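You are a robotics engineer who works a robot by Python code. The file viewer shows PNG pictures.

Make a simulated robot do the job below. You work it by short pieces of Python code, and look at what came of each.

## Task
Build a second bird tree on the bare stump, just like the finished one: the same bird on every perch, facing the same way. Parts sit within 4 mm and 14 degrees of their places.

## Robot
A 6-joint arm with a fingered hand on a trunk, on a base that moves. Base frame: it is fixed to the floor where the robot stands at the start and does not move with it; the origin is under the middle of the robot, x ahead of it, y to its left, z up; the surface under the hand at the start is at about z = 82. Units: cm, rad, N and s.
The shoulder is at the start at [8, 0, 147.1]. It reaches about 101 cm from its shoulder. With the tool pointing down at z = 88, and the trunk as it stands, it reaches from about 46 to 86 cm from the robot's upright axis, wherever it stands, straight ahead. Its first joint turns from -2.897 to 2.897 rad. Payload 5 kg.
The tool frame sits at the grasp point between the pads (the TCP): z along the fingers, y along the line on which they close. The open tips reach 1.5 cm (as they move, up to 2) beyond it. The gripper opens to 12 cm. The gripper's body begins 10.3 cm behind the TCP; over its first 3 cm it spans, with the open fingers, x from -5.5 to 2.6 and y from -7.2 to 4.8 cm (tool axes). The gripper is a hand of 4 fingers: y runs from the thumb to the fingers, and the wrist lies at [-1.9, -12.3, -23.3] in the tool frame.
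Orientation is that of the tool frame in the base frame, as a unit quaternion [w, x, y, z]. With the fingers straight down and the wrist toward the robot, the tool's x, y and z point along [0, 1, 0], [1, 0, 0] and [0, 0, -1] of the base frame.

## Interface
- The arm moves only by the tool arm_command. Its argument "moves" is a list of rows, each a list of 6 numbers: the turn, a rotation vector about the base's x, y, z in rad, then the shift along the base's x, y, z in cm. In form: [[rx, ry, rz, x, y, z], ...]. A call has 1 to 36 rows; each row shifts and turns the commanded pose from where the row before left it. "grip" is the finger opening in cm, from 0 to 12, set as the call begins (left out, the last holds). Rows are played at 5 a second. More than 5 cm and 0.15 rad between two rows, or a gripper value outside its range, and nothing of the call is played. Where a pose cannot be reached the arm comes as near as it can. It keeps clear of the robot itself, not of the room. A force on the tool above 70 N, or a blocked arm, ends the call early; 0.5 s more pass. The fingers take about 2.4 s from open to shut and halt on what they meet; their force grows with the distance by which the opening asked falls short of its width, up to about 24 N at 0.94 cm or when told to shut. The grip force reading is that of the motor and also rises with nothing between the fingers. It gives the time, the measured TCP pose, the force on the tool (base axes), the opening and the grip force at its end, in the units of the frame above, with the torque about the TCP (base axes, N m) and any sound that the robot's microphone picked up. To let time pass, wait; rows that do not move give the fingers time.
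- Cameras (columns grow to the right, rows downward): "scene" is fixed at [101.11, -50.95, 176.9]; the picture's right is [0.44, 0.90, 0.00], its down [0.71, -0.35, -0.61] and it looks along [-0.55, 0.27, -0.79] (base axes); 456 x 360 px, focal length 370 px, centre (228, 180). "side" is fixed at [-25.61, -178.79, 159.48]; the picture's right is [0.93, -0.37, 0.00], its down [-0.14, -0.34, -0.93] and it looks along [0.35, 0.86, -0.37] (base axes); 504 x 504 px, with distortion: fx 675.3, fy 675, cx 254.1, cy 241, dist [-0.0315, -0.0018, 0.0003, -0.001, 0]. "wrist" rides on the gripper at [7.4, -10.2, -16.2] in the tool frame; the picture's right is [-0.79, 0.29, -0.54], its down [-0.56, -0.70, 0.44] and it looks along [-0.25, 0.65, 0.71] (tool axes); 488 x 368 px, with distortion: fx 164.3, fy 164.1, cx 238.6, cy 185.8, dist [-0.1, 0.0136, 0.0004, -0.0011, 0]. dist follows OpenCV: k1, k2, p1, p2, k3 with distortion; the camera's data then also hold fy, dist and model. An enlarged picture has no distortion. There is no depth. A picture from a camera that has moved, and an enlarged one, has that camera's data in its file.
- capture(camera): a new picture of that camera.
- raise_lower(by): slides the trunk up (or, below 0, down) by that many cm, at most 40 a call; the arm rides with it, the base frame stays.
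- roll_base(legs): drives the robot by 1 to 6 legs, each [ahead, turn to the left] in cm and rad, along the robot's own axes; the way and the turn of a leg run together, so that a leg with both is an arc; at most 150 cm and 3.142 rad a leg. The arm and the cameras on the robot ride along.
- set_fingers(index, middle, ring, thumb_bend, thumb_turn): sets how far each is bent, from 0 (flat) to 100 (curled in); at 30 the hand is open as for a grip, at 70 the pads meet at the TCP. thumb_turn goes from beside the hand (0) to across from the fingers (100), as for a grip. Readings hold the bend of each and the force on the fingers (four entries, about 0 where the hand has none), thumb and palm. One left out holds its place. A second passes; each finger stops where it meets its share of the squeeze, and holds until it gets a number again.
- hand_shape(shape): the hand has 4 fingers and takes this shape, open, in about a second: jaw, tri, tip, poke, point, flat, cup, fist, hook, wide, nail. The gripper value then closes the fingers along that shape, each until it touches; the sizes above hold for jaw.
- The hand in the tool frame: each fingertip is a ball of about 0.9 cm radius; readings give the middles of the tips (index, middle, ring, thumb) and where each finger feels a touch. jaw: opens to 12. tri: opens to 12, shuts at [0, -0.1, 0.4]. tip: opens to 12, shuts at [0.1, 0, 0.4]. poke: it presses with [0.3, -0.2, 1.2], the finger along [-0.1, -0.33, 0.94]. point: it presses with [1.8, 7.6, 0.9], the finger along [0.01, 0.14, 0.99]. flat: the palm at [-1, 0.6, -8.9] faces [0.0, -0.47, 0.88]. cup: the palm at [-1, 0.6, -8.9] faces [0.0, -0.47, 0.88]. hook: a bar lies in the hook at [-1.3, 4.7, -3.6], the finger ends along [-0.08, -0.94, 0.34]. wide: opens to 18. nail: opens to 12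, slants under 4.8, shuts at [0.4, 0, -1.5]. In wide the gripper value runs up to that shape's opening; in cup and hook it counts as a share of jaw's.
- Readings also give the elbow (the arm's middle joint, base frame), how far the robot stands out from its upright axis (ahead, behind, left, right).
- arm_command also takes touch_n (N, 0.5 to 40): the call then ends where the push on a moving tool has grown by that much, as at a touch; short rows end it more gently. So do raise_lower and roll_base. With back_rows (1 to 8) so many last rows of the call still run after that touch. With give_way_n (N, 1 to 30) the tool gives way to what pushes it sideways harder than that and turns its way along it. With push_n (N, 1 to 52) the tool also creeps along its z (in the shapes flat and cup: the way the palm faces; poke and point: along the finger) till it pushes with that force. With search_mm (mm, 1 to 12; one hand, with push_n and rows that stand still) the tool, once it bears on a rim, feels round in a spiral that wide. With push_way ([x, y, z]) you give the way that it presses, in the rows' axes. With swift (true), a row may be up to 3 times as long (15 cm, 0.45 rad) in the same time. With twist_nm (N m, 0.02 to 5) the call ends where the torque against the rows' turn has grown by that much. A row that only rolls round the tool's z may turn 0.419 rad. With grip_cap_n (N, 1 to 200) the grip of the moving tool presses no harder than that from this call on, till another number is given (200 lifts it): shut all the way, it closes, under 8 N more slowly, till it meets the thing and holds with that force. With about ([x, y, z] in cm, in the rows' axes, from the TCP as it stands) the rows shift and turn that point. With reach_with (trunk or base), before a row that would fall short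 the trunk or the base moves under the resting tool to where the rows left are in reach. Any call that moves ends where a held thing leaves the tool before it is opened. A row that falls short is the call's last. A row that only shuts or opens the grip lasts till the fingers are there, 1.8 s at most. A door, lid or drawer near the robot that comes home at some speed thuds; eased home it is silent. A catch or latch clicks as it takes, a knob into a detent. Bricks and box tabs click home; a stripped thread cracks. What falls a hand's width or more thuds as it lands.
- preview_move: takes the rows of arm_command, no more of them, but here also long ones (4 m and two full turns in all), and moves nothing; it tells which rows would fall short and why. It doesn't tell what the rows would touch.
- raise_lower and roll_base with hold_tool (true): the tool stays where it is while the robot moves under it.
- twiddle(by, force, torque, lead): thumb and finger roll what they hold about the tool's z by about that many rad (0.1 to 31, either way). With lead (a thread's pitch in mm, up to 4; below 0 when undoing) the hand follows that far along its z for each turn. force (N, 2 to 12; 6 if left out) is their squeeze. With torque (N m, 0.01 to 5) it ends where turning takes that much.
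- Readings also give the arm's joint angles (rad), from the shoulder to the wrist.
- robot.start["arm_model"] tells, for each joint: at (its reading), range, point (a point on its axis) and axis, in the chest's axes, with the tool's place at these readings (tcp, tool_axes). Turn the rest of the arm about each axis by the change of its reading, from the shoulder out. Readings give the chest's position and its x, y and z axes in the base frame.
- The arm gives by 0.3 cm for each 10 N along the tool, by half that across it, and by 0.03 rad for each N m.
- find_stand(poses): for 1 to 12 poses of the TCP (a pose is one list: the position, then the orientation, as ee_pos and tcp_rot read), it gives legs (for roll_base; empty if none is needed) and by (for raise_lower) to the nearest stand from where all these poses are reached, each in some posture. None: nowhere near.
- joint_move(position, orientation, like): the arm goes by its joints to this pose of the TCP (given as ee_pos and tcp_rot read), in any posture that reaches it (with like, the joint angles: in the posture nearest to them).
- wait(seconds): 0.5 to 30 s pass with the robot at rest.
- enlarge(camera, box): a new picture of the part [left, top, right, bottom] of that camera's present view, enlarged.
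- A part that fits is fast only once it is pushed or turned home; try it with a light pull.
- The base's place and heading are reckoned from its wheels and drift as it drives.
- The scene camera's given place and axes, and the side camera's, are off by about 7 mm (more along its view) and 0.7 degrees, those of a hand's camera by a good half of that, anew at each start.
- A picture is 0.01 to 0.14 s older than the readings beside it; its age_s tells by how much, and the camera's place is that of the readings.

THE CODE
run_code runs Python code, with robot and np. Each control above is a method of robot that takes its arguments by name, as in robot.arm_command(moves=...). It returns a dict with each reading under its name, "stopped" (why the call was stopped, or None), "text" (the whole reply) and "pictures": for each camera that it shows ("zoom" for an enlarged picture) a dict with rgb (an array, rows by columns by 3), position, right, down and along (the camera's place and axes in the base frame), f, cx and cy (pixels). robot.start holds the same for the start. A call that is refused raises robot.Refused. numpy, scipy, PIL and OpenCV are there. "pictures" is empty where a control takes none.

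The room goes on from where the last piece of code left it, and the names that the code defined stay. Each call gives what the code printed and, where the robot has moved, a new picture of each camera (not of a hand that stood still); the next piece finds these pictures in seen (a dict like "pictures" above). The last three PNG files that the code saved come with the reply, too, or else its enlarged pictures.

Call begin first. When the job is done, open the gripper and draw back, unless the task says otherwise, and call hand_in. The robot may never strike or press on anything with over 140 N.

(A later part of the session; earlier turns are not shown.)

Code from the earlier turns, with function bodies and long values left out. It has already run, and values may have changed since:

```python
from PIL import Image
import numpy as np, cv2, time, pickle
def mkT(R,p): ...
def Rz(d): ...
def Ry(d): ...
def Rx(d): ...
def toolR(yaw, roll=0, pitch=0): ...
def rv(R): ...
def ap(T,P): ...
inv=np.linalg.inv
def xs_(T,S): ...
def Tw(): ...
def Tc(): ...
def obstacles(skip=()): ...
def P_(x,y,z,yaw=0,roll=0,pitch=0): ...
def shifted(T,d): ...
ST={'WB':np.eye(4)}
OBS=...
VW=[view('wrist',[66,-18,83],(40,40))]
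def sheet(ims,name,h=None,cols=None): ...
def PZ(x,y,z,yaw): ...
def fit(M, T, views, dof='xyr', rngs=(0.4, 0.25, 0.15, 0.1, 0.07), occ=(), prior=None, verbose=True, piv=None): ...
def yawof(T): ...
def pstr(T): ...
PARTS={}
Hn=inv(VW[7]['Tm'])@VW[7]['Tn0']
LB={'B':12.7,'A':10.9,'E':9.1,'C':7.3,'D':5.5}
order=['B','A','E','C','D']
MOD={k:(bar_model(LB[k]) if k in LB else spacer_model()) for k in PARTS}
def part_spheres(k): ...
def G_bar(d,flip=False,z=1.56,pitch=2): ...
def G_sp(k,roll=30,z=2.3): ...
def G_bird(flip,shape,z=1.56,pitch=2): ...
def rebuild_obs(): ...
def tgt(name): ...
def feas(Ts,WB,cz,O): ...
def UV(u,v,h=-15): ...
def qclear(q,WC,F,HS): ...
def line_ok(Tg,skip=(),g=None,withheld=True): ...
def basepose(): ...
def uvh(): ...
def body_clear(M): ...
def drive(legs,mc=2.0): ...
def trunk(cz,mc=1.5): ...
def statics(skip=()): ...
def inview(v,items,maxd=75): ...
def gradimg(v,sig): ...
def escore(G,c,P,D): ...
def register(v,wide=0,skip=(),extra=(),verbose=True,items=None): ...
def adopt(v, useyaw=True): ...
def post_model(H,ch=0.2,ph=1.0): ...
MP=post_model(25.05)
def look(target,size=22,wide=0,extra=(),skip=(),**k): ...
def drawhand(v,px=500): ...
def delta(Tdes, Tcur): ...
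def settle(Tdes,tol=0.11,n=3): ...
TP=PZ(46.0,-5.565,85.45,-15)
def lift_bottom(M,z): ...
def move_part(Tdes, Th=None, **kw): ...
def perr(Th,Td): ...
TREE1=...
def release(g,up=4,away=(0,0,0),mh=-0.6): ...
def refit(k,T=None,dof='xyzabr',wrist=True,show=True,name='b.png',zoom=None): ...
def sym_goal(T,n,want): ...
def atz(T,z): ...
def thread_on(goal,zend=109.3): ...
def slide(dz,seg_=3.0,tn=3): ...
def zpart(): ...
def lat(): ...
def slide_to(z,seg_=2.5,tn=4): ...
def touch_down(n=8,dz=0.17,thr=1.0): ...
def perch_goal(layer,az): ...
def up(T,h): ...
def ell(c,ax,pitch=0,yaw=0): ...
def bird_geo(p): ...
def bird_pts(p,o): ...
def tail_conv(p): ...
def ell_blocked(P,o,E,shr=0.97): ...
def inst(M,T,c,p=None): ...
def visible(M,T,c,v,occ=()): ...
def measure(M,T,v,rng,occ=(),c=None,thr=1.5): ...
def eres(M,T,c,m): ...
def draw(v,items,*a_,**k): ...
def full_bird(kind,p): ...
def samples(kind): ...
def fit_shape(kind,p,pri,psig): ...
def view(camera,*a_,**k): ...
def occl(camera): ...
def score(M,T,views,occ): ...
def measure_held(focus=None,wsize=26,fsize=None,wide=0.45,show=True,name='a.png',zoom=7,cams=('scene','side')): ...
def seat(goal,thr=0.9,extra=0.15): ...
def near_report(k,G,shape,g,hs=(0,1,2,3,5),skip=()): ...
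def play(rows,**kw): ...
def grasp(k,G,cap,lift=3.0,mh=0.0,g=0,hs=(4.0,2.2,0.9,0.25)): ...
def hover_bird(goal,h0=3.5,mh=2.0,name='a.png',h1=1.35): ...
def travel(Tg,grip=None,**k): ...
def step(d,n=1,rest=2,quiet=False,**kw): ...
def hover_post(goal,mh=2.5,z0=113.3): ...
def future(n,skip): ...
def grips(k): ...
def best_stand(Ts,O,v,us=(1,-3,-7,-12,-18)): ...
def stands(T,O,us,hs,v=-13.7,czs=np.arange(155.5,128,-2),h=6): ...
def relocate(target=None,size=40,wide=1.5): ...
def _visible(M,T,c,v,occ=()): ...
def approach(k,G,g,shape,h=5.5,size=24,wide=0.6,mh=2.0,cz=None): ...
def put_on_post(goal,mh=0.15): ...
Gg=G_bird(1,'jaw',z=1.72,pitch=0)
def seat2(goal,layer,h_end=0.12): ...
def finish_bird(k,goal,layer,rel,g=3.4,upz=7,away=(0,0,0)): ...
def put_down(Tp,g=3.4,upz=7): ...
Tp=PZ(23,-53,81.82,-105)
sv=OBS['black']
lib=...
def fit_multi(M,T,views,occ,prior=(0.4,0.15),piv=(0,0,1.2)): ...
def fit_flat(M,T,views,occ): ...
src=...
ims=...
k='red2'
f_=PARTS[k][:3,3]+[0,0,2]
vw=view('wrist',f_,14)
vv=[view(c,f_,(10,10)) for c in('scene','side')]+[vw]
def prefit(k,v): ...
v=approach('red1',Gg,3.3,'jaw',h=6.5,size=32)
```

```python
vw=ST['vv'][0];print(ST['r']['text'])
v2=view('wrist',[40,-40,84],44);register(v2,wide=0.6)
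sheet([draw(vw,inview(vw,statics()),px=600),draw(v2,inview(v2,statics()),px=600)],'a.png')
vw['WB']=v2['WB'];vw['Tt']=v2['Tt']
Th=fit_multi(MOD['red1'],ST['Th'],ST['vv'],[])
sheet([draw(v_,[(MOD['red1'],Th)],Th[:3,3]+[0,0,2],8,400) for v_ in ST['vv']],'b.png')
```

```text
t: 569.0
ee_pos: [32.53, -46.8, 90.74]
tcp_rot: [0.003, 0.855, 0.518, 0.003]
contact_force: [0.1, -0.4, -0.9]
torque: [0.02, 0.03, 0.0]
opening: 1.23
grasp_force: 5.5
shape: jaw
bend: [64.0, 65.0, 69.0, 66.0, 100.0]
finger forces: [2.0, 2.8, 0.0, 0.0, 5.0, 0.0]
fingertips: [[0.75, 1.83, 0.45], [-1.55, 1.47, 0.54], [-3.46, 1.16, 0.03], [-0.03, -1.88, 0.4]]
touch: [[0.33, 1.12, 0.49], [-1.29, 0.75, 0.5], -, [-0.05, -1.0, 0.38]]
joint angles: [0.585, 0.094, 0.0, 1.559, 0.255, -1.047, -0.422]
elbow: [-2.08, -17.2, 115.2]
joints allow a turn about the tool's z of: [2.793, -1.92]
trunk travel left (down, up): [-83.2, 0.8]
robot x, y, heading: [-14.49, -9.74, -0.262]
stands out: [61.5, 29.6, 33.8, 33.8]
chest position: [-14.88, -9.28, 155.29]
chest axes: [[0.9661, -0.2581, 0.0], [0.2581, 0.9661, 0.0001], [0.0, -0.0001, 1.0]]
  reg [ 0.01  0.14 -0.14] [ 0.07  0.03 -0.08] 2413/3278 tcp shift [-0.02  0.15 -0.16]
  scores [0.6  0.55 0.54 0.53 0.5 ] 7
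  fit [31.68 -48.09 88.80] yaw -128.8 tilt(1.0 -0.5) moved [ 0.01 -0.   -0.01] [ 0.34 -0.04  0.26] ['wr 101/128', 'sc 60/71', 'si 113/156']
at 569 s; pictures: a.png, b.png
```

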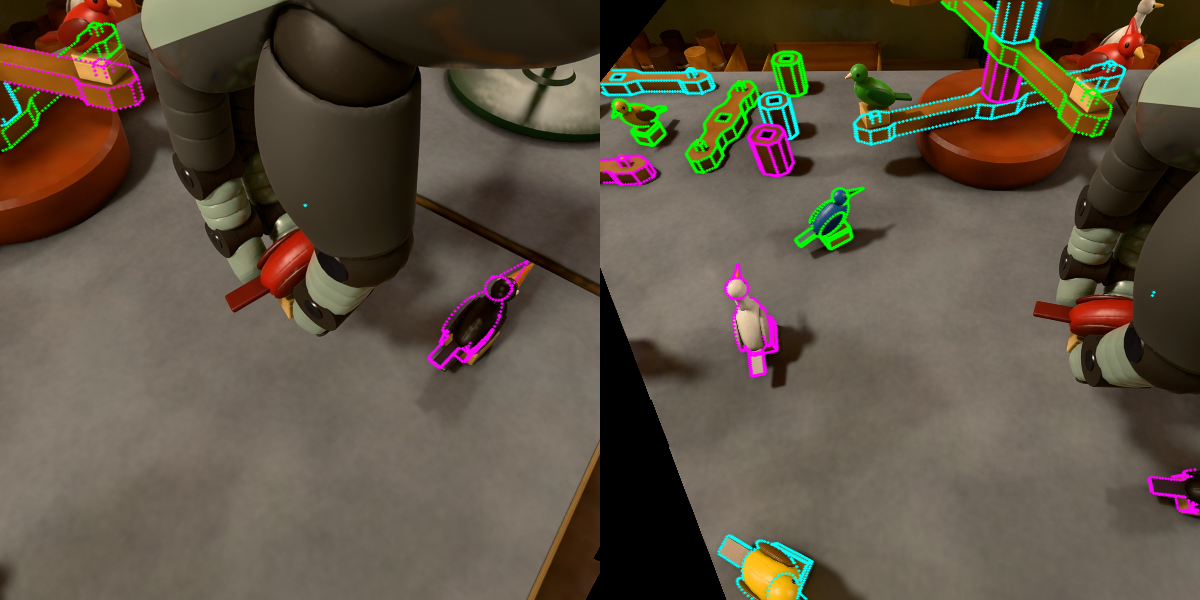

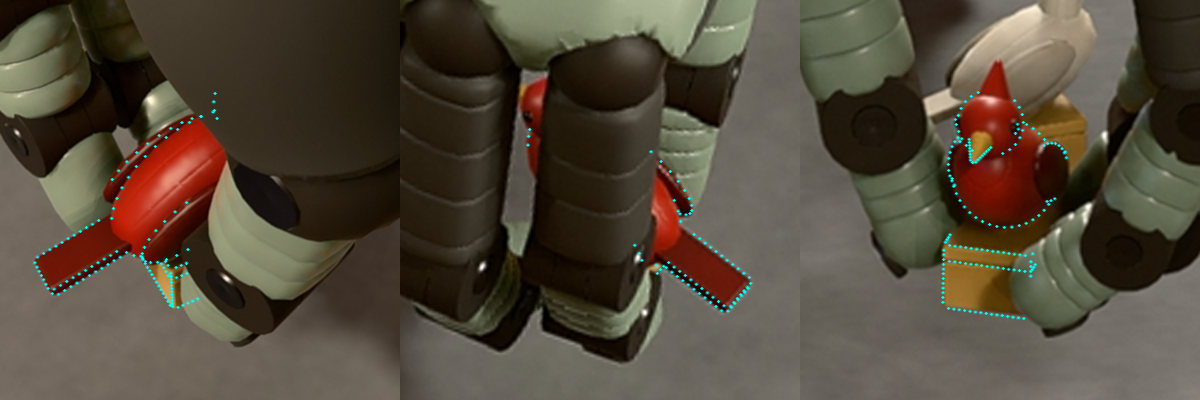

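```python
ST['G']=inv(Th)@vw['Tt']
lib=r'''
def regview(wide=0.6,skip=(),extra=()):
    Tcam=Tw()@Hn;d=Tcam[:3,:3]@[-0.52,0.25,1.0];d/=np.linalg.norm(d)
    v=view('wrist',Tcam[:3,3]+30*d,(68,68),kmax=4,up=-Tcam[:3,1])
    if ST['held']: extra=list(extra)+[(MOD[ST['held']],Tw()@inv(ST['G']))]
    register(v,wide=wide,skip=skip,extra=extra);ST['rv']=v;return v
def wview(focus,size,rv_=None):
    v=view('wrist',focus,size);v['WB']=(rv_ or ST['rv'])['WB'];v['Tt']=v['WB']@v['Tm'];return v
def look(target,size=22,wide=0.6,extra=(),skip=()):
    regview(wide,skip,extra);v=wview(target,size);register(v,wide=0,skip=skip,extra=extra,verbose=False) if False else None
    print('  true-cmd',v['Tt'][:3,3]-Tc()[:3,3],np.degrees(rv(v['Tt'][:3,:3]@Tc()[:3,:3].T)));return v
def measure_held(focus=None,wsize=None,fsize=None,wide=0.45,show=True,name='a.png',zoom=7,cams=('scene','side')):
    k=ST['held'];Th=Tw()@inv(ST['G']);focus=Th[:3,3] if focus is None else focus
    fs=fsize or ((2*LB[k]+6,14) if k in LB else (11,12))
    regview(wide);vw=wview(focus,26 if k in LB else 13)
    vv=[vw]+[view(c,focus,fs) for c in cams]
    occ=[it for it in statics() if np.linalg.norm(it[1][:2,3]-Th[:2,3])<16];T0_=vw['Tt']@inv(ST['G'])
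    if 'bp' in MOD[k]: Th=fit_multi(MOD[k],T0_,vv,occ)
    else: Th=fit(MOD[k],T0_,vv,dof='xyzabr',occ=occ,prior=(0.4,0.08),rngs=(0.3,0.2,0.12,0.07,0.05))
    ST['G']=inv(Th)@vw['Tt'];ST['Th']=Th;ST['Thc']=ST['Tc'].copy();ST['Tt']=vw['Tt'];ST['vv']=vv
    if show: sheet([draw(v,[(MOD[k],Th)]+occ,focus+([0,0,1] if 'bp' in MOD[k] else 0*focus),zoom,380) for v in vv],name)
    return Th
def refit(k,T=None,dof='xyzabr',wrist=True,show=True,name='b.png',zoom=None,reuse=False):
    T=PARTS[k] if T is None else T;fs=(2*LB[k]+6,14) if k in LB else (10,12);f_=T[:3,3]+[0,0,1]
    vv=[view(c,f_,fs) for c in('scene','side')]
    if wrist:
        if not reuse: regview(0.45,skip=(k,),extra=[(MOD[k],T)])
        vv=[wview(f_,26 if k in LB else 13)]+vv
    occ=[it for it in statics((k,)) if np.linalg.norm(it[1][:2,3]-T[:2,3])<16]
    if dof=='xyr': PARTS[k],_=fit_flat(MOD[k],T,vv,occ)
    else: PARTS[k]=fit(MOD[k],T,vv,dof=dof,occ=occ,prior=(0.4,0.08),rngs=(0.3,0.2,0.12,0.07,0.05))
    rebuild_obs();ST['vv']=vv
    if show: sheet([draw(v,[(MOD[k],PARTS[k])],f_+([0,0,1] if 'bp' in MOD[k] else 0*f_),zoom or (fs if k in LB else 8),300) for v in vv],name)
    return PARTS[k]
def relocate(wide=1.5):
    v=regview(wide)
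    if v['q_']<0.35: raise RuntimeError('poor registration')
    adopt(v);print('  uvh',uvh());return v
'''
open('lib13.py','w').write(lib);exec(lib)
travel(P_(42,-28,102,-40))
drive([[-15.3,0]])
t0=time.time();v=relocate();print(time.time()-t0)
Image.fromarray(draw(v,inview(v,statics()),px=700,occ=False)).save('b.png')
T=perch_goal(1,180)@ST['G'];print(feas([T,shifted(T,[0,0,7])],basepose(),ST['chest'][2,3],obstacles(('red1',))))
```

```text
  plan ends: arm 19.0 18.7 hand 7.0 10.3 self 7.1 7.3
  path nodes 2 rows 16 min clear [18.74  7.64]
  drove: clear 10.2 stopped None uvh [-27.   -13.73 -15.58]
  reg [-0.05  0.09  0.06] [-0.03 -0.1  -0.16] 3300/5523 tcp shift [-0.06  0.08  0.07]
  uvh [-27.08 -13.5  -15.74]
34.04488277435303
{'arm': np.float64(11.233771210958993), 'lim': np.float64(0.0983495983213778), 'self': np.float64(10.419737302463673), 'q5': np.float64(1.7255022376062623), 'q': array([-0.59,  0.62,  0.  ,  0.84, -0.62, -1.73,  1.95])}
at 576 s; pictures: scene, wrist, side, b.png
```

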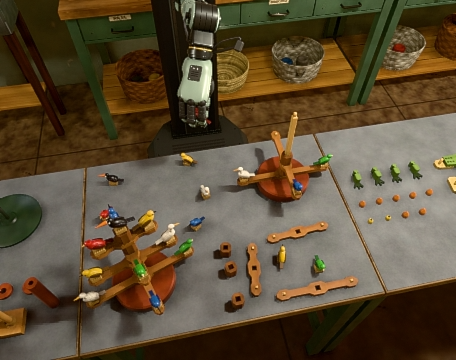

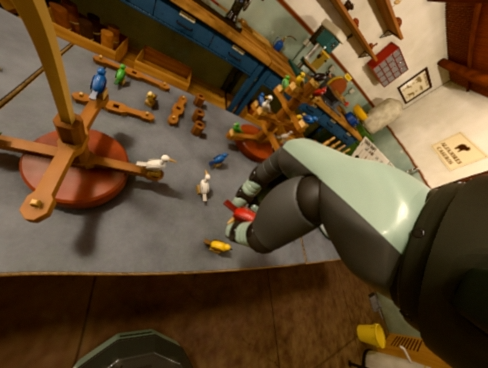

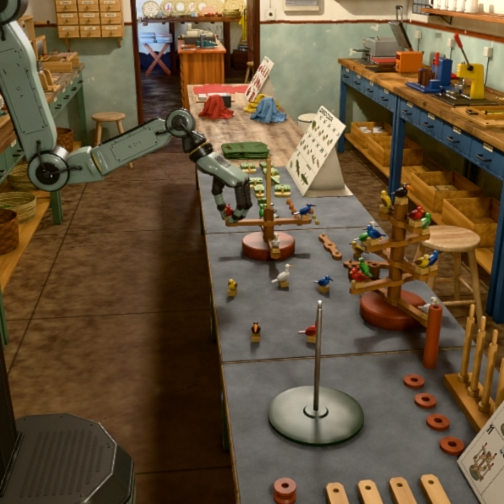

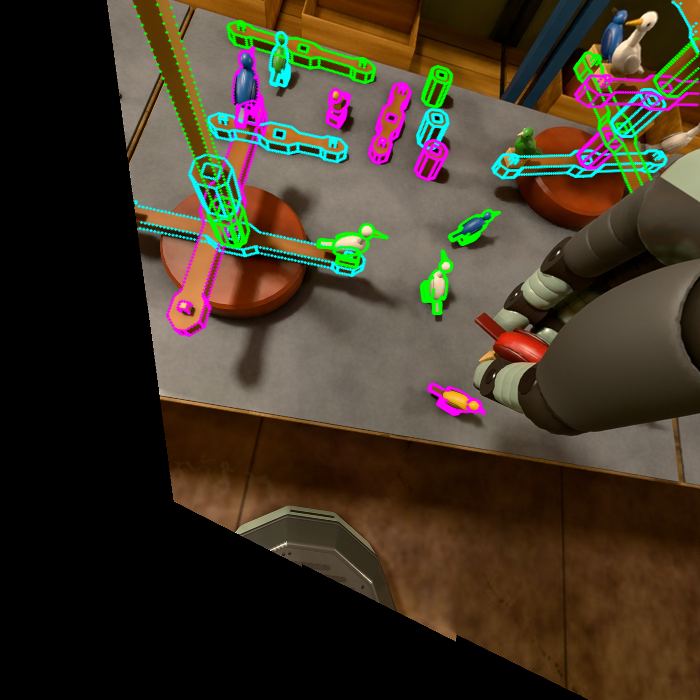

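```python
refit('A',wrist=True,reuse=True,show=False)
goal=perch_goal(1,180);print(pstr(goal))
Th=hover_bird(goal)
```

```text
fit [46.00 -5.57 90.38] yaw 165.1 tilt(0.7 0.4) moved [-0.   -0.   -0.01] [-0.33  0.09  0.14] ['wr 301/331', 'sc 176/207', 'si 237/326']
[35.48 -2.75 91.88] yaw 165.1 tilt(0.7 0.4)
  plan ends: arm 24.6 11.7 hand 14.1 2.6 self 7.3 13.4
  path nodes 2 rows 23 min clear [8.63 2.28]
  reg [ 0.17  0.05 -0.  ] [-0.07 -0.14 -0.08] 3047/4793 tcp shift [ 0.19  0.04 -0.01]
  scores [0.54 0.4  0.4  0.39 0.38] 7
  fit [35.29 -2.51 95.40] yaw 157.6 tilt(-3.5 0.7) moved [-0.  0. -0.] [ 0.05 -0.01 -0.07] ['wr 114/126', 'sc 88/160', 'si 54/77']
  part-goal [-0.2   0.23  3.52] rot [-0.05 -4.25 -7.38]
  seat clearance [10.76  0.48 13.57  0.22]
  reg [-0.06 -0.11 -0.01] [-0.08  0.03 -0.05] 2703/4346 tcp shift [-0.08 -0.12  0.01]
  scores [0.56 0.54 0.54 0.54 0.54] 7
  fit [35.57 -2.77 93.18] yaw 165.2 tilt(0.5 0.5) moved [ 0.  0. -0.] [-0.02 -0.   -0.05] ['wr 117/125', 'sc 48/85', 'si 53/86']
  part-goal [ 0.08 -0.02  1.31] rot [-0.06 -0.12  0.12]
at 584 s; pictures: scene, wrist, side, a.png
```

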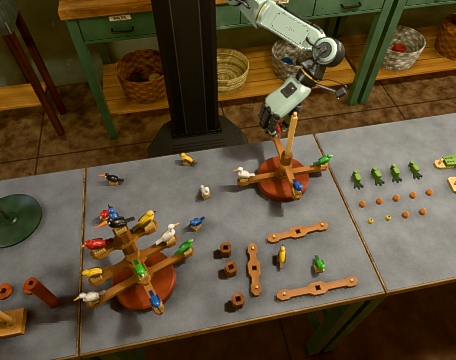

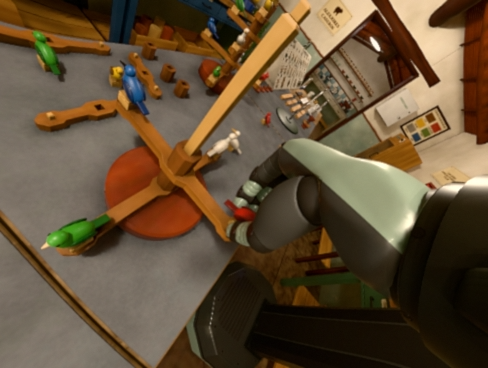

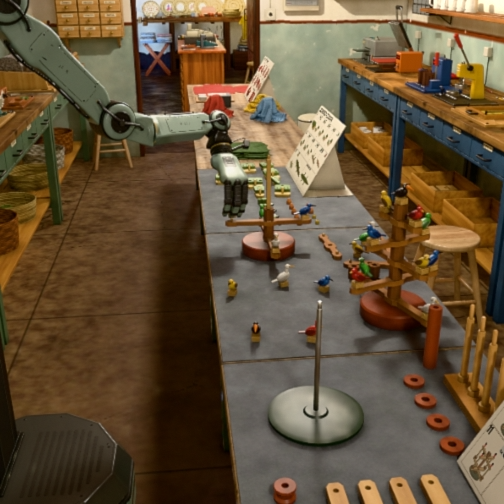

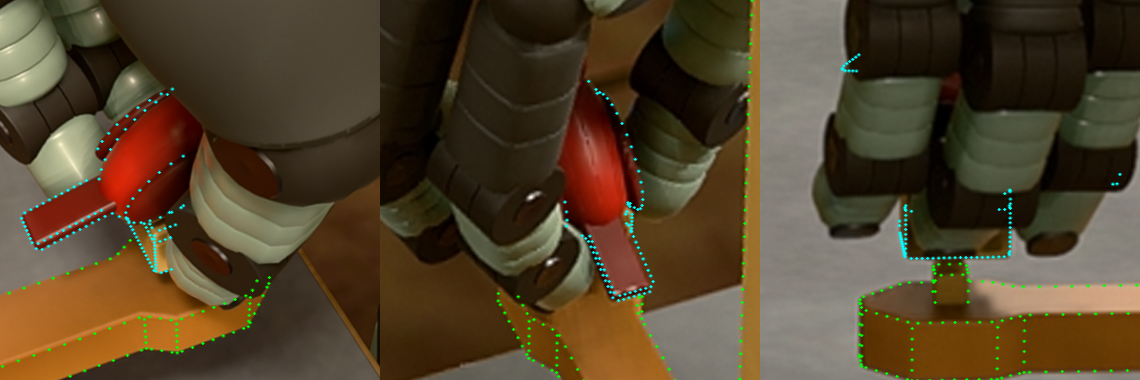

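```python
def seat2(goal,layer):
    e=ST['Th'][:3,3]-goal[:3,3];h=e[2];step([-0.6*e[0],-0.6*e[1],-(h-1.1)],1,1)
    r=step([0,0,-0.35],3,2)
    if r['mean force'][2]<1.2: r=step([0,0,-0.3],3,2)
    k=ST['held'];Th=measure_held(goal[:3,3]+[0,0,0.7],zoom=8);perr(Th,goal)
    if layer is not None:
        b_=order[layer];vv=[wview(PARTS[b_][:3,3],2*LB[b_]+6)]+[view(c,PARTS[b_][:3,3],(2*LB[b_]+6,12)) for c in('scene','side')]
        Tb=fit(MOD[b_],PARTS[b_],vv,dof='xyzabr',occ=[(MOD[k],Th)]+statics((b_,)),prior=(0.3,0.08),rngs=(0.3,0.2,0.12,0.07))
        g2=Tb@inv(PARTS[b_])@goal;print('  peg moved',g2[:3,3]-goal[:3,3]);rel=ap(inv(g2),Th[:3,3])
    else: rel=ap(inv(goal),Th[:3,3])
    print('  bird on peg frame',rel);return rel
def finish_bird(k,goal,layer,rel,g=3.4,upz=7,away=(0,0,0)):
    step([0,0,-(rel[2]-0.08)],3,2)
    ST['Th']=goal.copy();release(g,upz,away)
    if layer is not None: refit(order[layer],wrist=True,show=False)
    g2=goal if layer is None else min([perch_goal(layer,a_) for a_ in((90,-90) if layer%2==0 else (0,180))],key=lambda T:np.linalg.norm(T[:3,3]-goal[:3,3]))
    refit(k,g2,zoom=9,reuse=layer is not None);perr(PARTS[k],g2);print('  bird-goal',PARTS[k][:3,3]-goal[:3,3])
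rel=seat2(goal,1)
if rel[2]<0.65 and np.linalg.norm(rel[:2])<0.16: finish_bird('red1',goal,1,rel,g=3.8,upz=6.5)
```

```text
z 93.10 F [0.7, -0.4, -0.5] ff [2.1, 3.3, 0.0, 4.7]
  z 92.64 F [0.31, -0.38, -0.62] ff [2.1, 3.3, 0.0, 4.7]
  z 92.34 F [-0.48, 0.06, -0.13] ff [2.0, 3.3, 0.0, 4.7]
  reg [-0.04 -0.02  0.02] [ 0.04 -0.06 -0.03] 2326/4094 tcp shift [-0.03 -0.    0.  ]
  scores [0.57 0.56 0.55 0.55 0.54] 7
  fit [35.49 -2.78 92.37] yaw 164.7 tilt(2.4 0.3) moved [0. 0. 0.] [-0.01  0.07 -0.06] ['wr 115/123', 'sc 47/80', 'si 52/85']
  part-goal [ 0.01 -0.03  0.49] rot [ 0.09  1.77 -0.36]
  fit [46.03 -5.59 90.43] yaw 165.4 tilt(-1.1 0.4) moved [ 0.03 -0.02  0.06] [ 0.04 -1.79  0.37] ['wr 246/276', 'sc 143/165', 'si 262/345']
  peg moved [-0.03 -0.09 -0.27]
  bird on peg frame [-0.04 -0.06  0.76]
at 587 s; pictures: scene, wrist, side, a.png
```

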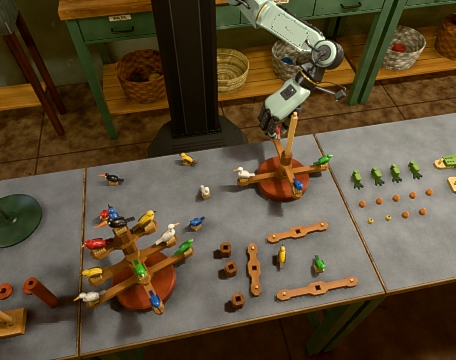

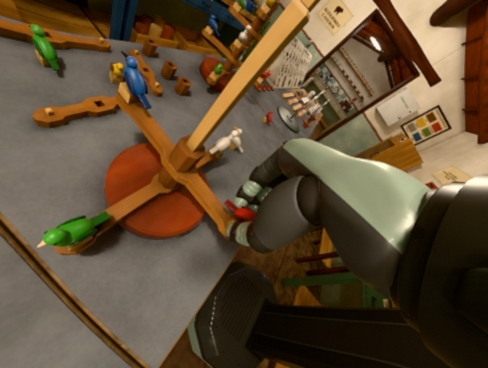

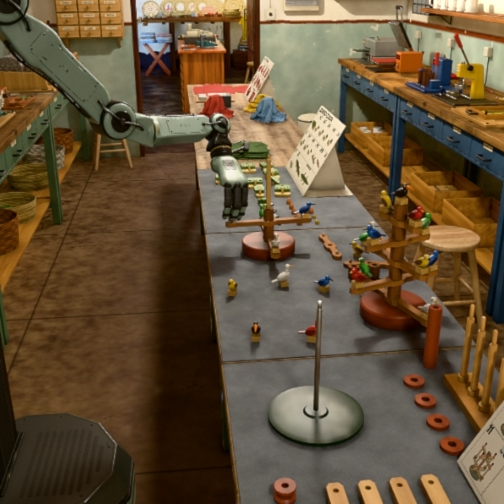

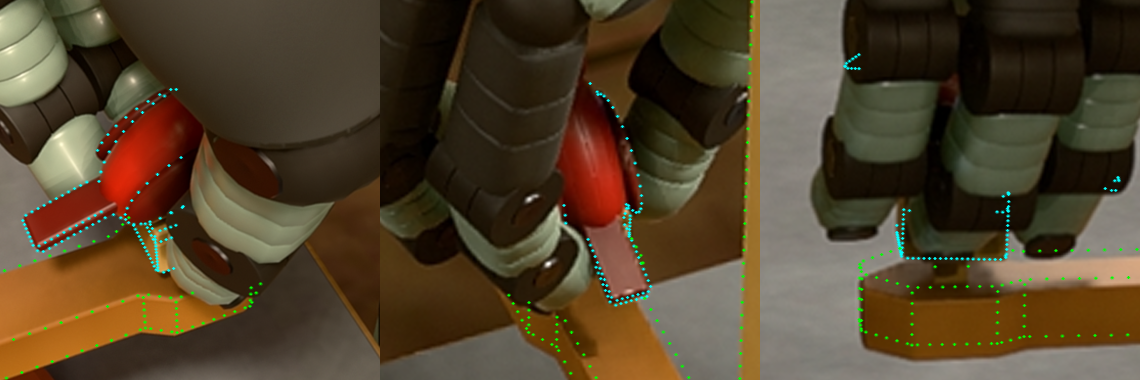

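```python
def bar_now(layer,extra=()):
    b_=order[layer];vv=[wview(PARTS[b_][:3,3],2*LB[b_]+6)]+[view(c,PARTS[b_][:3,3],(2*LB[b_]+6,12)) for c in('scene','side')]
    return fit(MOD[b_],PARTS[b_],vv,dof='xyzabr',occ=list(extra)+statics((b_,)),prior=(0.3,0.08),rngs=(0.4,0.3,0.2,0.12,0.07))
def check_peg(goal,layer):
    k=ST['held'];Th=measure_held(goal[:3,3]+[0,0,0.7],zoom=8);Tb=bar_now(layer,[(MOD[k],Th)]);g2=Tb@inv(PARTS[order[layer]])@goal
    rel=ap(inv(g2),Th[:3,3]);print('  peg moved',g2[:3,3]-goal[:3,3],'bird on peg frame',rel,np.degrees(rv(Th[:3,:3]@g2[:3,:3].T)));return rel,g2
def wiggle(a_=0.09):
    d=[[a_,0],[-a_,a_],[-a_,-a_],[a_,-a_],[a_,a_],[-a_,0]];return play([[0,0,0,x,y,0] for x,y in d]+[[0]*6])
Td=mkT(Ry(-1.0)@goal[:3,:3],goal[:3,3]+[-0.03,-0.09,0.5])
move_part(Td,rest=1);wiggle()
rel,g2=check_peg(goal,1)
```

```text
reg [-0.11  0.02 -0.04] [ 0.05 -0.04 -0.03] 2692/4403 tcp shift [-0.11  0.03 -0.05]
  scores [0.54 0.5  0.49 0.48 0.47] 7
  fit [35.53 -2.78 92.44] yaw 163.5 tilt(-1.8 -1.0) moved [ 0. -0. -0.] [ 0.05 -0.09  0.05] ['wr 112/124', 'sc 80/105', 'si 37/84']
  fit [45.99 -5.58 90.45] yaw 165.8 tilt(1.3 -0.4) moved [-0.01 -0.01  0.08] [0.83 0.69 0.73] ['wr 243/278', 'sc 146/161', 'si 253/330']
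  peg moved [-0.02 -0.16  0.24] bird on peg frame [-0.03 -0.15  0.32] [ 0.62 -3.11 -2.25]
at 589 s; pictures: scene, wrist, side, a.png
```

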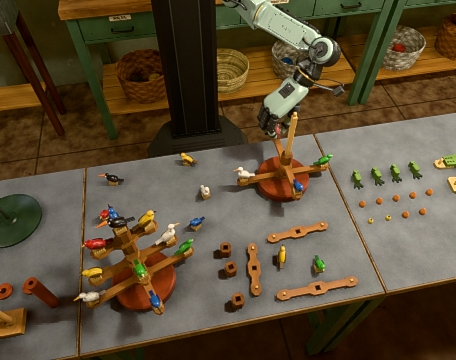

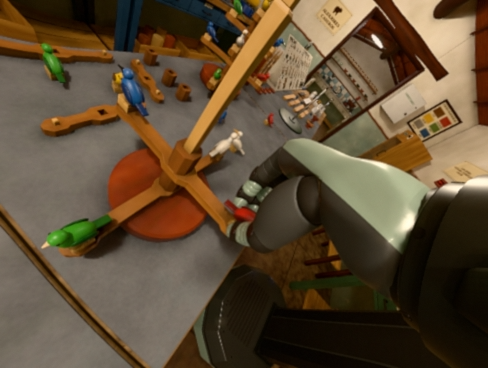

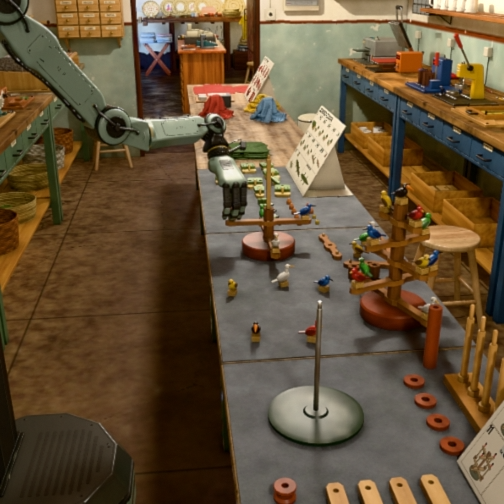

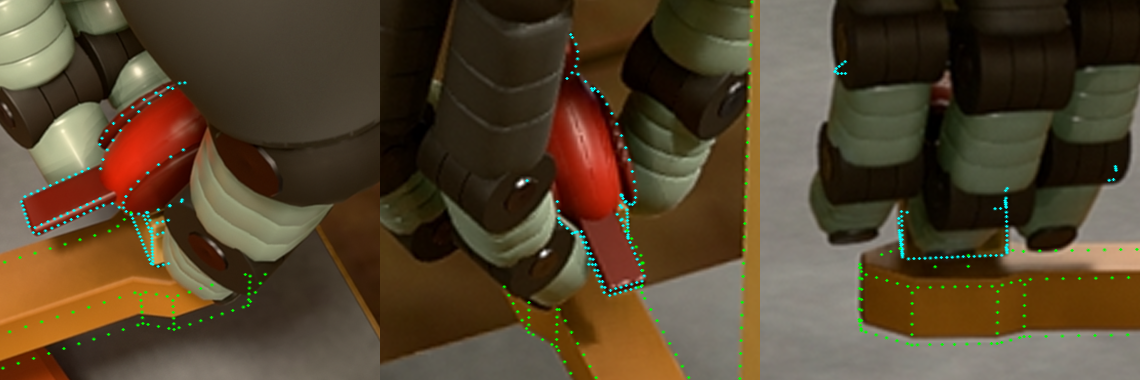

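```python
step([0,-0.05,0],1,0)
finish_bird('red1',goal,1,[0,0,0.55],g=3.8,upz=6.5)
refit('blue1',perch_goal(1,0),reuse=True,show=False);print(PARTS['blue1'][:3,3]-tgt((1,0))[:3,3],PARTS['red1'][:3,3]-tgt((1,180))[:3,3])
```

```text
z 92.48 F [0.1, 0.0, 0.1] ff [2.0, 3.4, 0.0, 4.6]
  z 92.04 F [-0.22, -0.06, -0.16] ff [1.8, 3.7, 0.0, 4.5]
  released: opening 3.86 ff [0.1, 0.0, 0.0, 0.0, 0.0, 0.0]
  reg [-0.05 -0.05 -0.03] [ 0.04 -0.07  0.11] 2847/4996 tcp shift [-0.01 -0.06 -0.04]
  fit [46.02 -5.59 90.39] yaw 166.0 tilt(-0.1 -0.1) moved [ 0.02 -0.02  0.01] [ 0.53 -0.71  0.95] ['wr 257/287', 'sc 152/206', 'si 241/333']
  fit [35.40 -2.99 91.78] yaw 165.3 tilt(-0.1 1.3) moved [-0.04 -0.03  0.  ] [-1.4   0.   -0.66] ['wr 147/190', 'sc 124/223', 'si 214/285']
  part-goal [-0.04 -0.03  0.  ] rot [-1.4   0.   -0.66]
  bird-goal [-0.08 -0.24 -0.09]
  fit [56.65 -8.20 91.81] yaw -13.7 tilt(-0.3 -1.2) moved [0.05 0.03 0.01] [ 1.13 -0.28  0.28] ['wr 226/249', 'sc 186/287', 'si 234/287']
[ 0.12  0.19 -0.06] [-0.07 -0.24 -0.09]
at 595 s; pictures: scene, wrist, side, b.png
```

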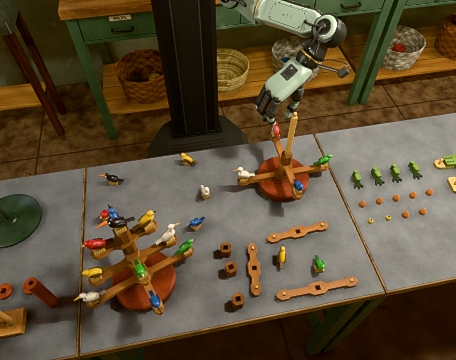

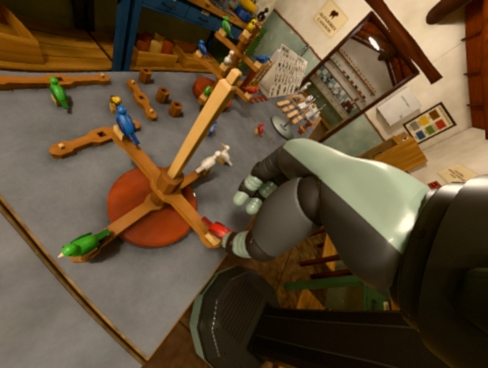

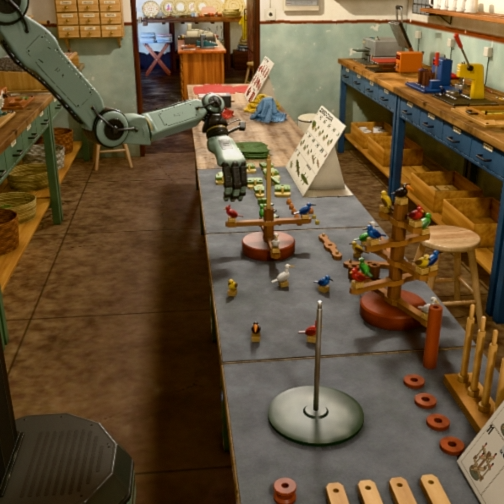

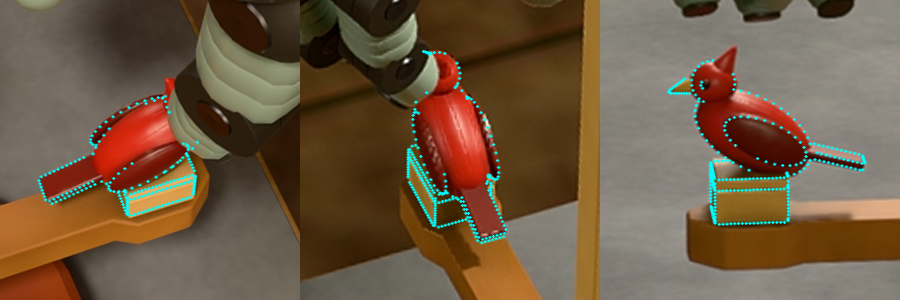

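```python
def G_bird(flip,shape,z=1.72,pitch=0):
    return mkT(Rz(180*flip),[0,0,0])@mkT(toolR(-90,0,pitch),[(-1 if False else 1)*(0.13 if shape=='jaw' else 0),0,z])
def park(du):
    # a high pose that stays clear while the base goes du ahead
    u=uvh()[0];p=Rz(-15)@[u+60,-17,0];return P_(p[0],p[1],121,-15)
def to_u(u):
    du=u-uvh()[0];travel(park(du));drive([[du,0]]);return relocate()
to_u(0.5)
Gb=G_bar(4.6,0,z=1.72,pitch=0);T=PARTS['E']@Gb;O=obstacles(('E',))
def czscan(T,O,czs,h=6): print([(cz,(lambda m:None if m is None else (round(float(m['arm']),1),round(float(m['lim']),2),round(float(m['q'][3]),2),round(float(m['self']),1)))(feas([T,shifted(T,[0,0,h])],basepose(),cz,O))) for cz in czs])
czscan(T,O,(149,148,147,146,145));print(near_report('E',Gb,'tri',3.4))
v=approach('E',Gb,3.4,'tri',h=5,cz=146);prefit('E',v)
```

```text
plan ends: arm 12.8 28.1 hand 2.9 24.9 self 13.0 11.3
  path nodes 2 rows 25 min clear [11.16  2.97]
  drove: clear 11.7 stopped None uvh [  0.44 -13.06 -15.23]
  reg [ 0.12 -0.25 -0.02] [ 0.09  0.   -0.15] 2698/4688 tcp shift [ 0.09 -0.24 -0.03]
  uvh [  0.6  -13.12 -15.38]
[(149, (6.8, 0.37, 0.41, 12.2)), (148, (6.4, 0.49, 0.52, 12.1)), (147, (6.2, 0.57, 0.61, 12.0)), (146, (6.1, 0.64, 0.67, 12.0)), (145, (6.1, 0.7, 0.73, 11.9))]
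{'E': np.float64(0.84)}
  plan ends: arm 23.0 10.2 hand 11.6 11.9 self 11.3 14.9
  path nodes 2 rows 24 min clear [10.16 10.76]
  reg [ 0.2  -0.08 -0.12] [ 0.05  0.02 -0.01] 1407/1618 tcp shift [ 0.2  -0.07 -0.13]
  true-cmd [ 0.31  0.   -0.19] [-0.01 -0.05  0.04]
  descent clearance (arm, hand, self, joint) [ 6.31  3.36 15.15  0.63] to part 0.87
  fit [80.04 -15.35 81.80] yaw 75.2 tilt(0.0 0.0) moved [0.   0.01 0.  ] [0.   0.   0.06] ['wr 271/292', 'sc 119/139', 'si 73/336']
  wrist score 0.71
at 617 s; pictures: scene, wrist, side, b.png
```

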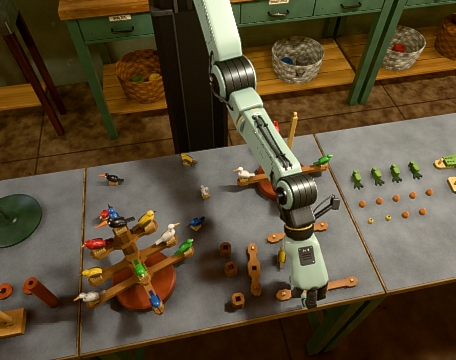

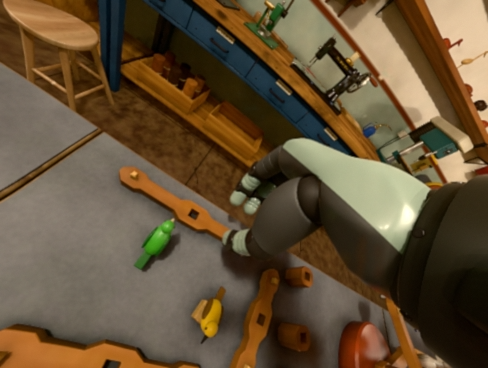

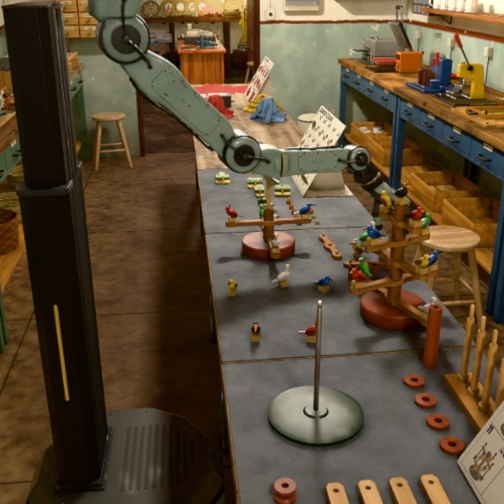

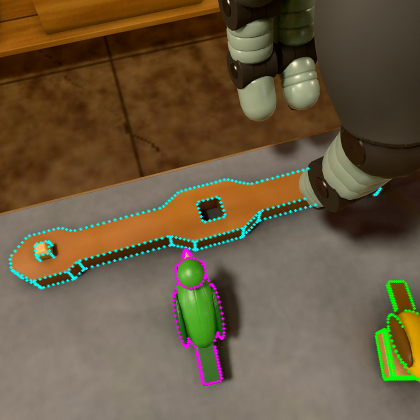

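```python
grasp('E',Gb,16,7)
trunk(155.5)
Th=measure_held(show=False)
to_u(-7.5)
goal=sym_goal(tgt('B2'),2,-14)
Th=hover_post(goal)
```

```text
at grip [-0.05 -0.12  0.06] [0.0, 0.1, 0.0, 0.0, 0.1, 0.0]
  closed 1.37 16.1 [8.7, 6.4, 0.0, 0.0, 15.2, 0.0] [[1.16, 0.84, 0.55], [-1.25, 0.85, 0.4], None, [0.03, -1.04, 0.24]]
  lifted 1.37 [8.5, 6.7, 0.0, 0.0, 15.2, 0.1]
  reg [-0.07 -0.   -0.12] [ 0.14 -0.02  0.01] 1329/1718 tcp shift [-0.06  0.04 -0.14]
  fit [79.90 -15.36 98.05] yaw 74.3 tilt(1.6 1.4) moved [-0.15 -0.19  0.05] [-1.48  1.53 -0.95] ['wr 255/293', 'sc 188/227', 'si 130/270']
  plan ends: arm 10.6 23.0 hand 11.9 11.7 self 14.9 11.3
  path nodes 2 rows 23 min clear [11.13  9.42]
  drove: clear 12.7 stopped None uvh [ -7.23 -13.24 -15.09]
  reg [-0.36  0.19  0.07] [-0.04 -0.11 -0.1 ] 2298/4753 tcp shift [-0.34  0.17  0.1 ]
  uvh [ -7.6  -13.06 -15.19]
  plan ends: arm 27.8 19.2 hand 12.6 1.6 self 11.3 7.9
  path nodes 2 rows 13 min clear [19.2   1.58]
  reg [ 0.2  -0.16 -0.01] [ 0.01  0.07 -0.04] 1795/3467 tcp shift [ 0.18 -0.17 -0.03]
  fit [46.10 -5.36 113.25] yaw 75.5 tilt(-0.1 -0.3) moved [ 0.07  0.39 -0.06] [ 0.4  -0.1   0.77] ['wr 240/264', 'sc 273/333', 'si 60/174']
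  part-goal [ 0.1   0.21 17.76] rot [ 0.27 -0.08  0.52]
  slide clearance [6.8  1.52 4.96 0.29]
  reg [0.11 0.01 0.02] [0.03 0.02 0.1 ] 1796/3372 tcp shift [0.12 0.03 0.02]
  fit [45.98 -5.51 111.75] yaw 75.1 tilt(0.1 -0.2) moved [-0.26 -0.07 -0.18] [ 0.01  0.29 -0.12] ['wr 266/297', 'sc 276/327', 'si 75/212']
  part-goal [-0.02  0.05 16.26] rot [0.22 0.11 0.06]
at 643 s; pictures: scene, wrist, side, a.png
```

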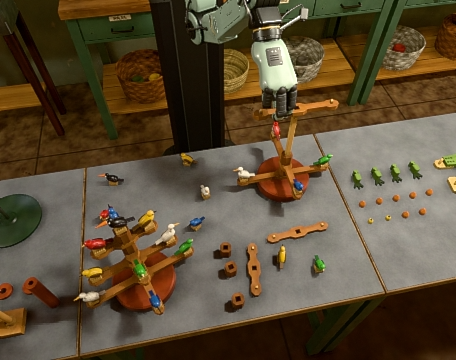

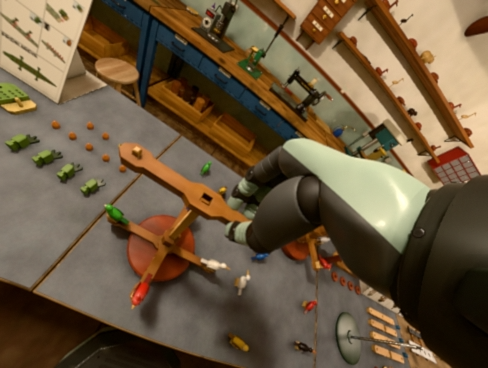

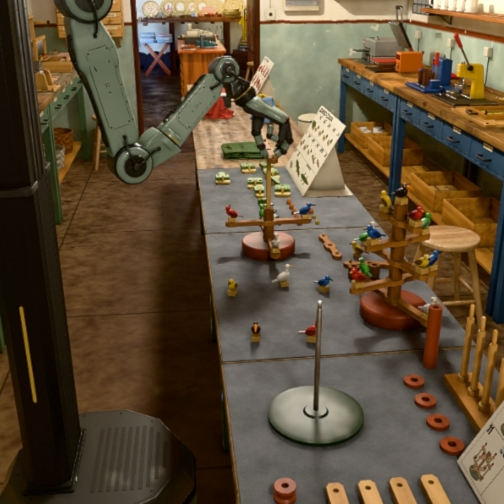

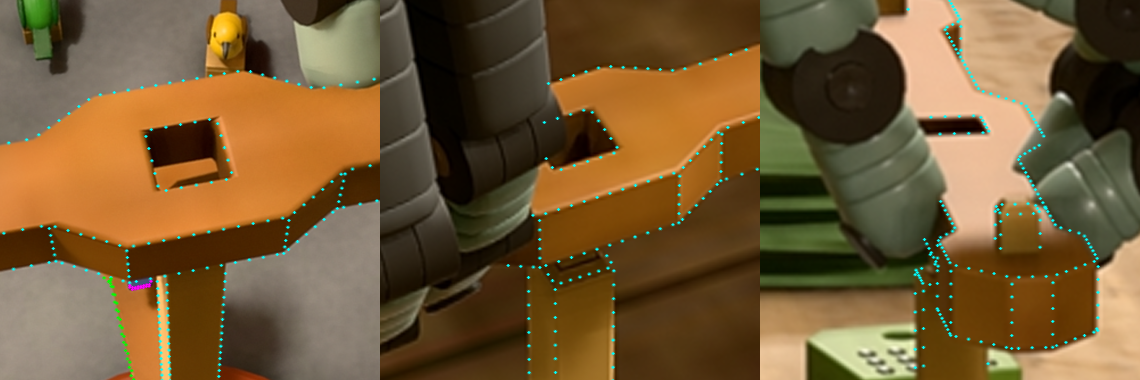

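```python
ok=put_on_post(goal);print(ok)
if ok:
    step([0,0,0.06],1,0);release(4.0,5,-Tc()[:3,0]*1.5);refit('E');perr(PARTS['E'],goal)
    Gs=G_sp(3,30,2.5);czscan(PARTS['sN']@Gs,obstacles(('sN',)),(155.5,153,150,147));print(near_report('sN',Gs,'tri',4.4))
```

```text
z 110.47 F [-0.17, 0.09, -0.37] ff [9.2, 6.4, 0.1, 15.6]
  z 110.42 F [0.15, -0.35, -0.62] ff [9.1, 6.4, 0.0, 15.7]
  z 110.04 F [0.25, -0.3, -0.63] ff [8.8, 6.5, 0.0, 15.2]
  z 109.90 F [0.08, 0.58, -0.29] ff [8.9, 6.3, 0.1, 15.2]
  z 109.44 F [0.07, 0.68, -0.44] ff [8.8, 6.4, 0.0, 15.3]
  z 109.19 F [-0.22, -0.29, -0.07] ff [8.6, 6.5, 0.0, 15.3]
  z 106.65 F [0.01, -0.23, -0.44] ff [8.8, 6.6, 0.0, 15.4]
  z 104.12 F [0.92, -0.15, 0.11] ff [9.2, 6.3, 0.0, 15.0]
  z 103.10 F [0.12, 0.17, -0.47] ff [8.6, 6.4, 0.0, 14.9]
  reg [-0.12  0.24  0.02] [-0.01 -0.04  0.08] 1906/3233 tcp shift [-0.09  0.25  0.03]
  fit [45.65 -5.28 102.81] yaw 74.6 tilt(0.1 -0.9) moved [-0.02  0.01 -0.31] [ 0.72  0.09 -0.47] ['wr 78/298', 'sc 247/298', 'si 37/190']
  part-goal [-0.35  0.28  7.32] rot [ 0.89  0.13 -0.44]
!! ["stopped in row 3: the force on the tool changed by as much as was asked; the commanded pose now lies on the row's line, as far along as the tool got"]
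stopped: stopped in row 3: the force on the tool changed by as much as was asked; the commanded pose now lies on the row's line, as far along as the tool got dev 2.35
  z 102.29 F [-0.8, 1.4, -0.5] ff [7.6, 6.9, 0.0, 15.7]
  z 102.27 F [-0.35, 1.44, -0.48] ff [8.0, 6.4, 0.0, 15.0]
  z 99.67 F [-0.11, 0.04, -0.04] ff [8.0, 6.6, 0.1, 15.0]
  z 97.36 F [-0.69, 0.81, -0.3] ff [8.0, 6.7, 0.0, 15.5]
  z 95.89 F [-0.9, 0.54, -0.19] ff [8.1, 6.7, 0.1, 15.4]
  z 95.58 F [-0.51, 0.34, -0.31] ff [8.1, 6.6, 0.0, 15.2]
  z 95.63 F [-0.6, -0.03, -0.29] ff [8.2, 6.6, 0.0, 15.2]
  z 95.40 F [0.01, 0.08, -0.73] ff [8.7, 6.2, 0.0, 14.9]
  z 95.20 F [0.07, 0.09, -0.59] ff [8.7, 6.4, 0.0, 14.9]
  z 94.96 F [0.13, 0.55, -0.12] ff [8.8, 6.2, 0.0, 15.0]
  z 94.88 F [0.21, 0.12, 0.54] ff [9.1, 6.2, 0.1, 15.1]
  z 94.83 F [0.0, 0.07, 2.8] ff [9.7, 5.9, 0.1, 15.4]
  reg [0.02 0.3  0.04] [-0.13  0.05 -0.17] 1419/2943 tcp shift [-0.02  0.24  0.05]
  fit [46.23 -5.70 95.15] yaw 75.8 tilt(0.2 -0.5) moved [ 0.18 -0.22  0.28] [ 0.77 -0.06  0.98] ['wr 160/267', 'sc 72/299', 'si 94/160']
  part-goal [ 0.23 -0.14 -0.34] rot [0.48 0.23 0.76]
False
at 668 s; pictures: scene, wrist, side, a.png
```

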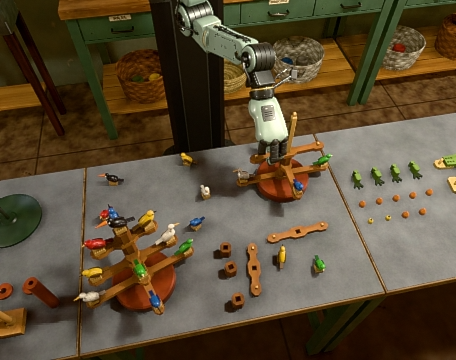

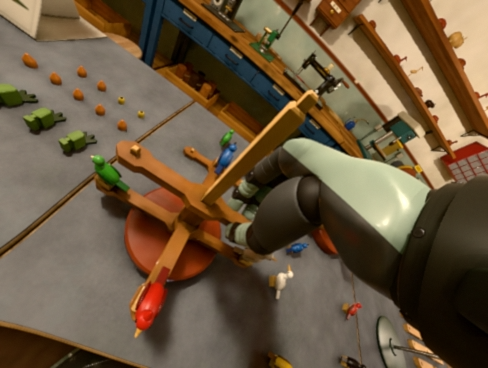

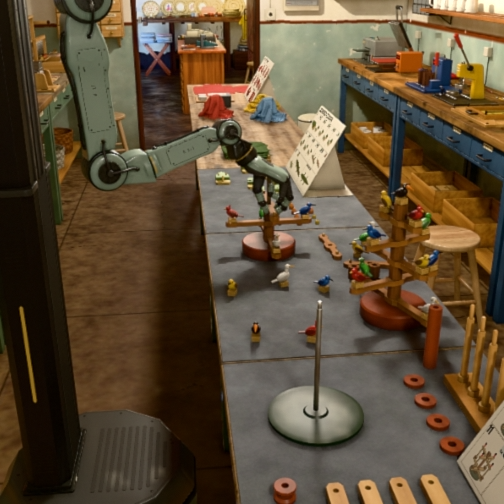

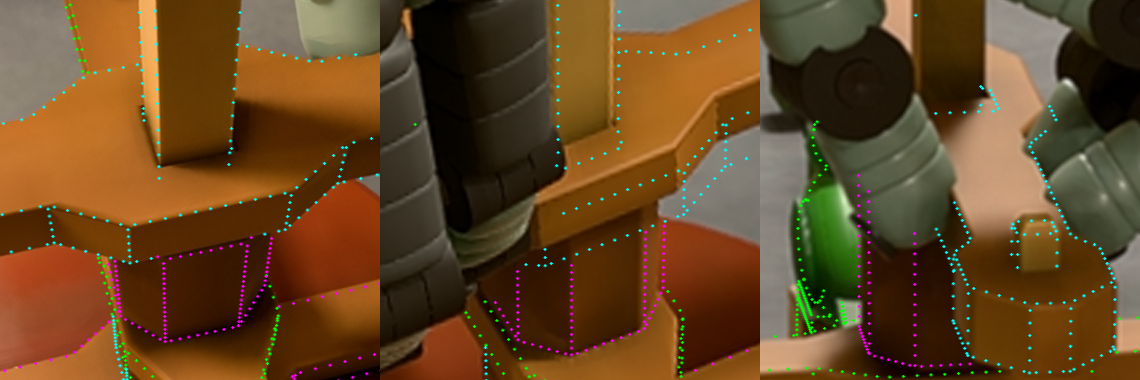

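```python
def circle_E(r,z,n=64):
    t=np.linspace(0,2*np.pi,n+1);return [([r*np.cos(a_),r*np.sin(a_),z],[r*np.cos(b_),r*np.sin(b_),z]) for a_,b_ in zip(t,t[1:])]
vs2=view('scene',TP[:3,3]+[0,0,10],(34,36));vd2=view('side',TP[:3,3]+[0,0,11],(34,36))
occ=[(MOD[k],PARTS[k]) for k in('B','s1','A','sC')]+[(MOD['E'],goal),(MOD['s1'],goal@PZ(0,0,0,0))]
MPtop=dict(MP);sel=MP['P'][:,2]>12;MPtop['P']=MP['P'][sel];MPtop['D']=MP['D'][sel]
T1=fit(MPtop,TP,[vs2,vd2],dof='xyr');T2=fit(MPtop,TP,[vs2,vd2],dof='xyab',piv=[0,0,20])
for k in('B','A','green1','red1','blue1'): print(k,end='');fit(MOD[k],PARTS[k],[vs2,vd2],dof='xyzabr',occ=[x for x in occ if x[0] is not MOD[k]],prior=(0.4,0.05))
Th=fit(MOD['E'],goal,[vs2,vd2],dof='xyzabr',occ=[(MP,TP)])
it=[(MP,TP)]+occ[:4]+[(MOD['E'],Th)]
sheet([draw(vs2,it,px=750),draw(vd2,it,px=750)],'a.png');print(ST['r']['text'])
```

```text
fit [46.02 -5.73 85.45] yaw -14.4 tilt(0.0 0.0) moved [ 0.02 -0.16  0.  ] [0.   0.   0.59] ['sc 102/146', 'si 57/99']
  fit [45.73 -5.47 85.45] yaw -15.0 tilt(0.6 -0.6) moved [-0.05 -0.1   0.  ] [0.58 0.65 0.  ] ['sc 103/147', 'si 44/94']
B  fit [46.06 -5.74 85.41] yaw -103.2 tilt(-0.9 0.2) moved [ 0.02 -0.16  0.01] [-0.12 -0.26  0.67] ['sc 258/377', 'si 176/279']
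A  fit [46.03 -5.72 90.38] yaw 166.6 tilt(-0.0 0.3) moved [ 0.01 -0.13 -0.01] [-0.36  0.04  0.58] ['sc 176/230', 'si 270/385']
green1  fit [49.04 6.68 86.88] yaw 74.4 tilt(-1.2 -0.7) moved [-0.03 -0.11  0.03] [-0.18 -2.47 -1.03] ['sc 177/262', 'si 56/99']
red1  fit [35.49 -2.99 91.73] yaw 165.2 tilt(-0.4 -0.1) moved [ 0.08 -0.01 -0.06] [ 1.38 -0.31 -0.16] ['-', 'si 180/252']
blue1  fit [56.65 -8.34 91.82] yaw -14.0 tilt(0.3 1.0) moved [-0.   -0.15  0.01] [-2.26  0.61 -0.31] ['sc 202/285', 'si 232/288']
  fit [46.02 -5.70 95.47] yaw 77.2 tilt(-0.7 -2.0) moved [ 0.02 -0.14 -0.02] [ 1.95 -0.72  2.19] ['sc 244/291', 'si 98/151']
t: 667.7
ee_pos: [45.17, -9.01, 97.06]
tcp_rot: [0.008, 0.784, 0.62, 0.012]
contact_force: [-0.1, 0.1, 2.6]
mean force: [0.0, 0.07, 2.8]
torque: [0.07, -0.01, 0.0]
opening: 1.27
grasp_force: 16.1
shape: tri
bend: [66.0, 67.0, 100.0, 65.0, 100.0]
finger forces: [9.7, 5.9, 0.1, 0.0, 15.4, 0.0]
fingertips: [[1.24, 1.31, 0.51], [-1.24, 1.45, 0.45], [-3.35, -0.48, -7.76], [-0.03, -1.8, 0.3]]
touch: [[1.16, 0.69, 0.51], [-1.21, 0.83, 0.37], -, [0.16, -1.04, 0.3]]
joint angles: [-0.375, -0.056, 0.0, 1.899, -0.225, -1.208, 0.367]
elbow: [-1.67, -12.33, 114.45]
joints allow a turn about the tool's z of: [1.571, -2.269]
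trunk travel left (down, up): [-83.3, 0.7]
robot x, y, heading: [-10.55, -10.32, -0.249]
stands out: [60.1, 29.6, 33.8, 33.8]
chest position: [-10.87, -10.57, 155.53]
chest axes: [[0.9681, -0.2504, 0.0002], [0.2504, 0.9681, 0.0], [-0.0002, 0.0, 1.0]]
at 668 s; pictures: a.png
```

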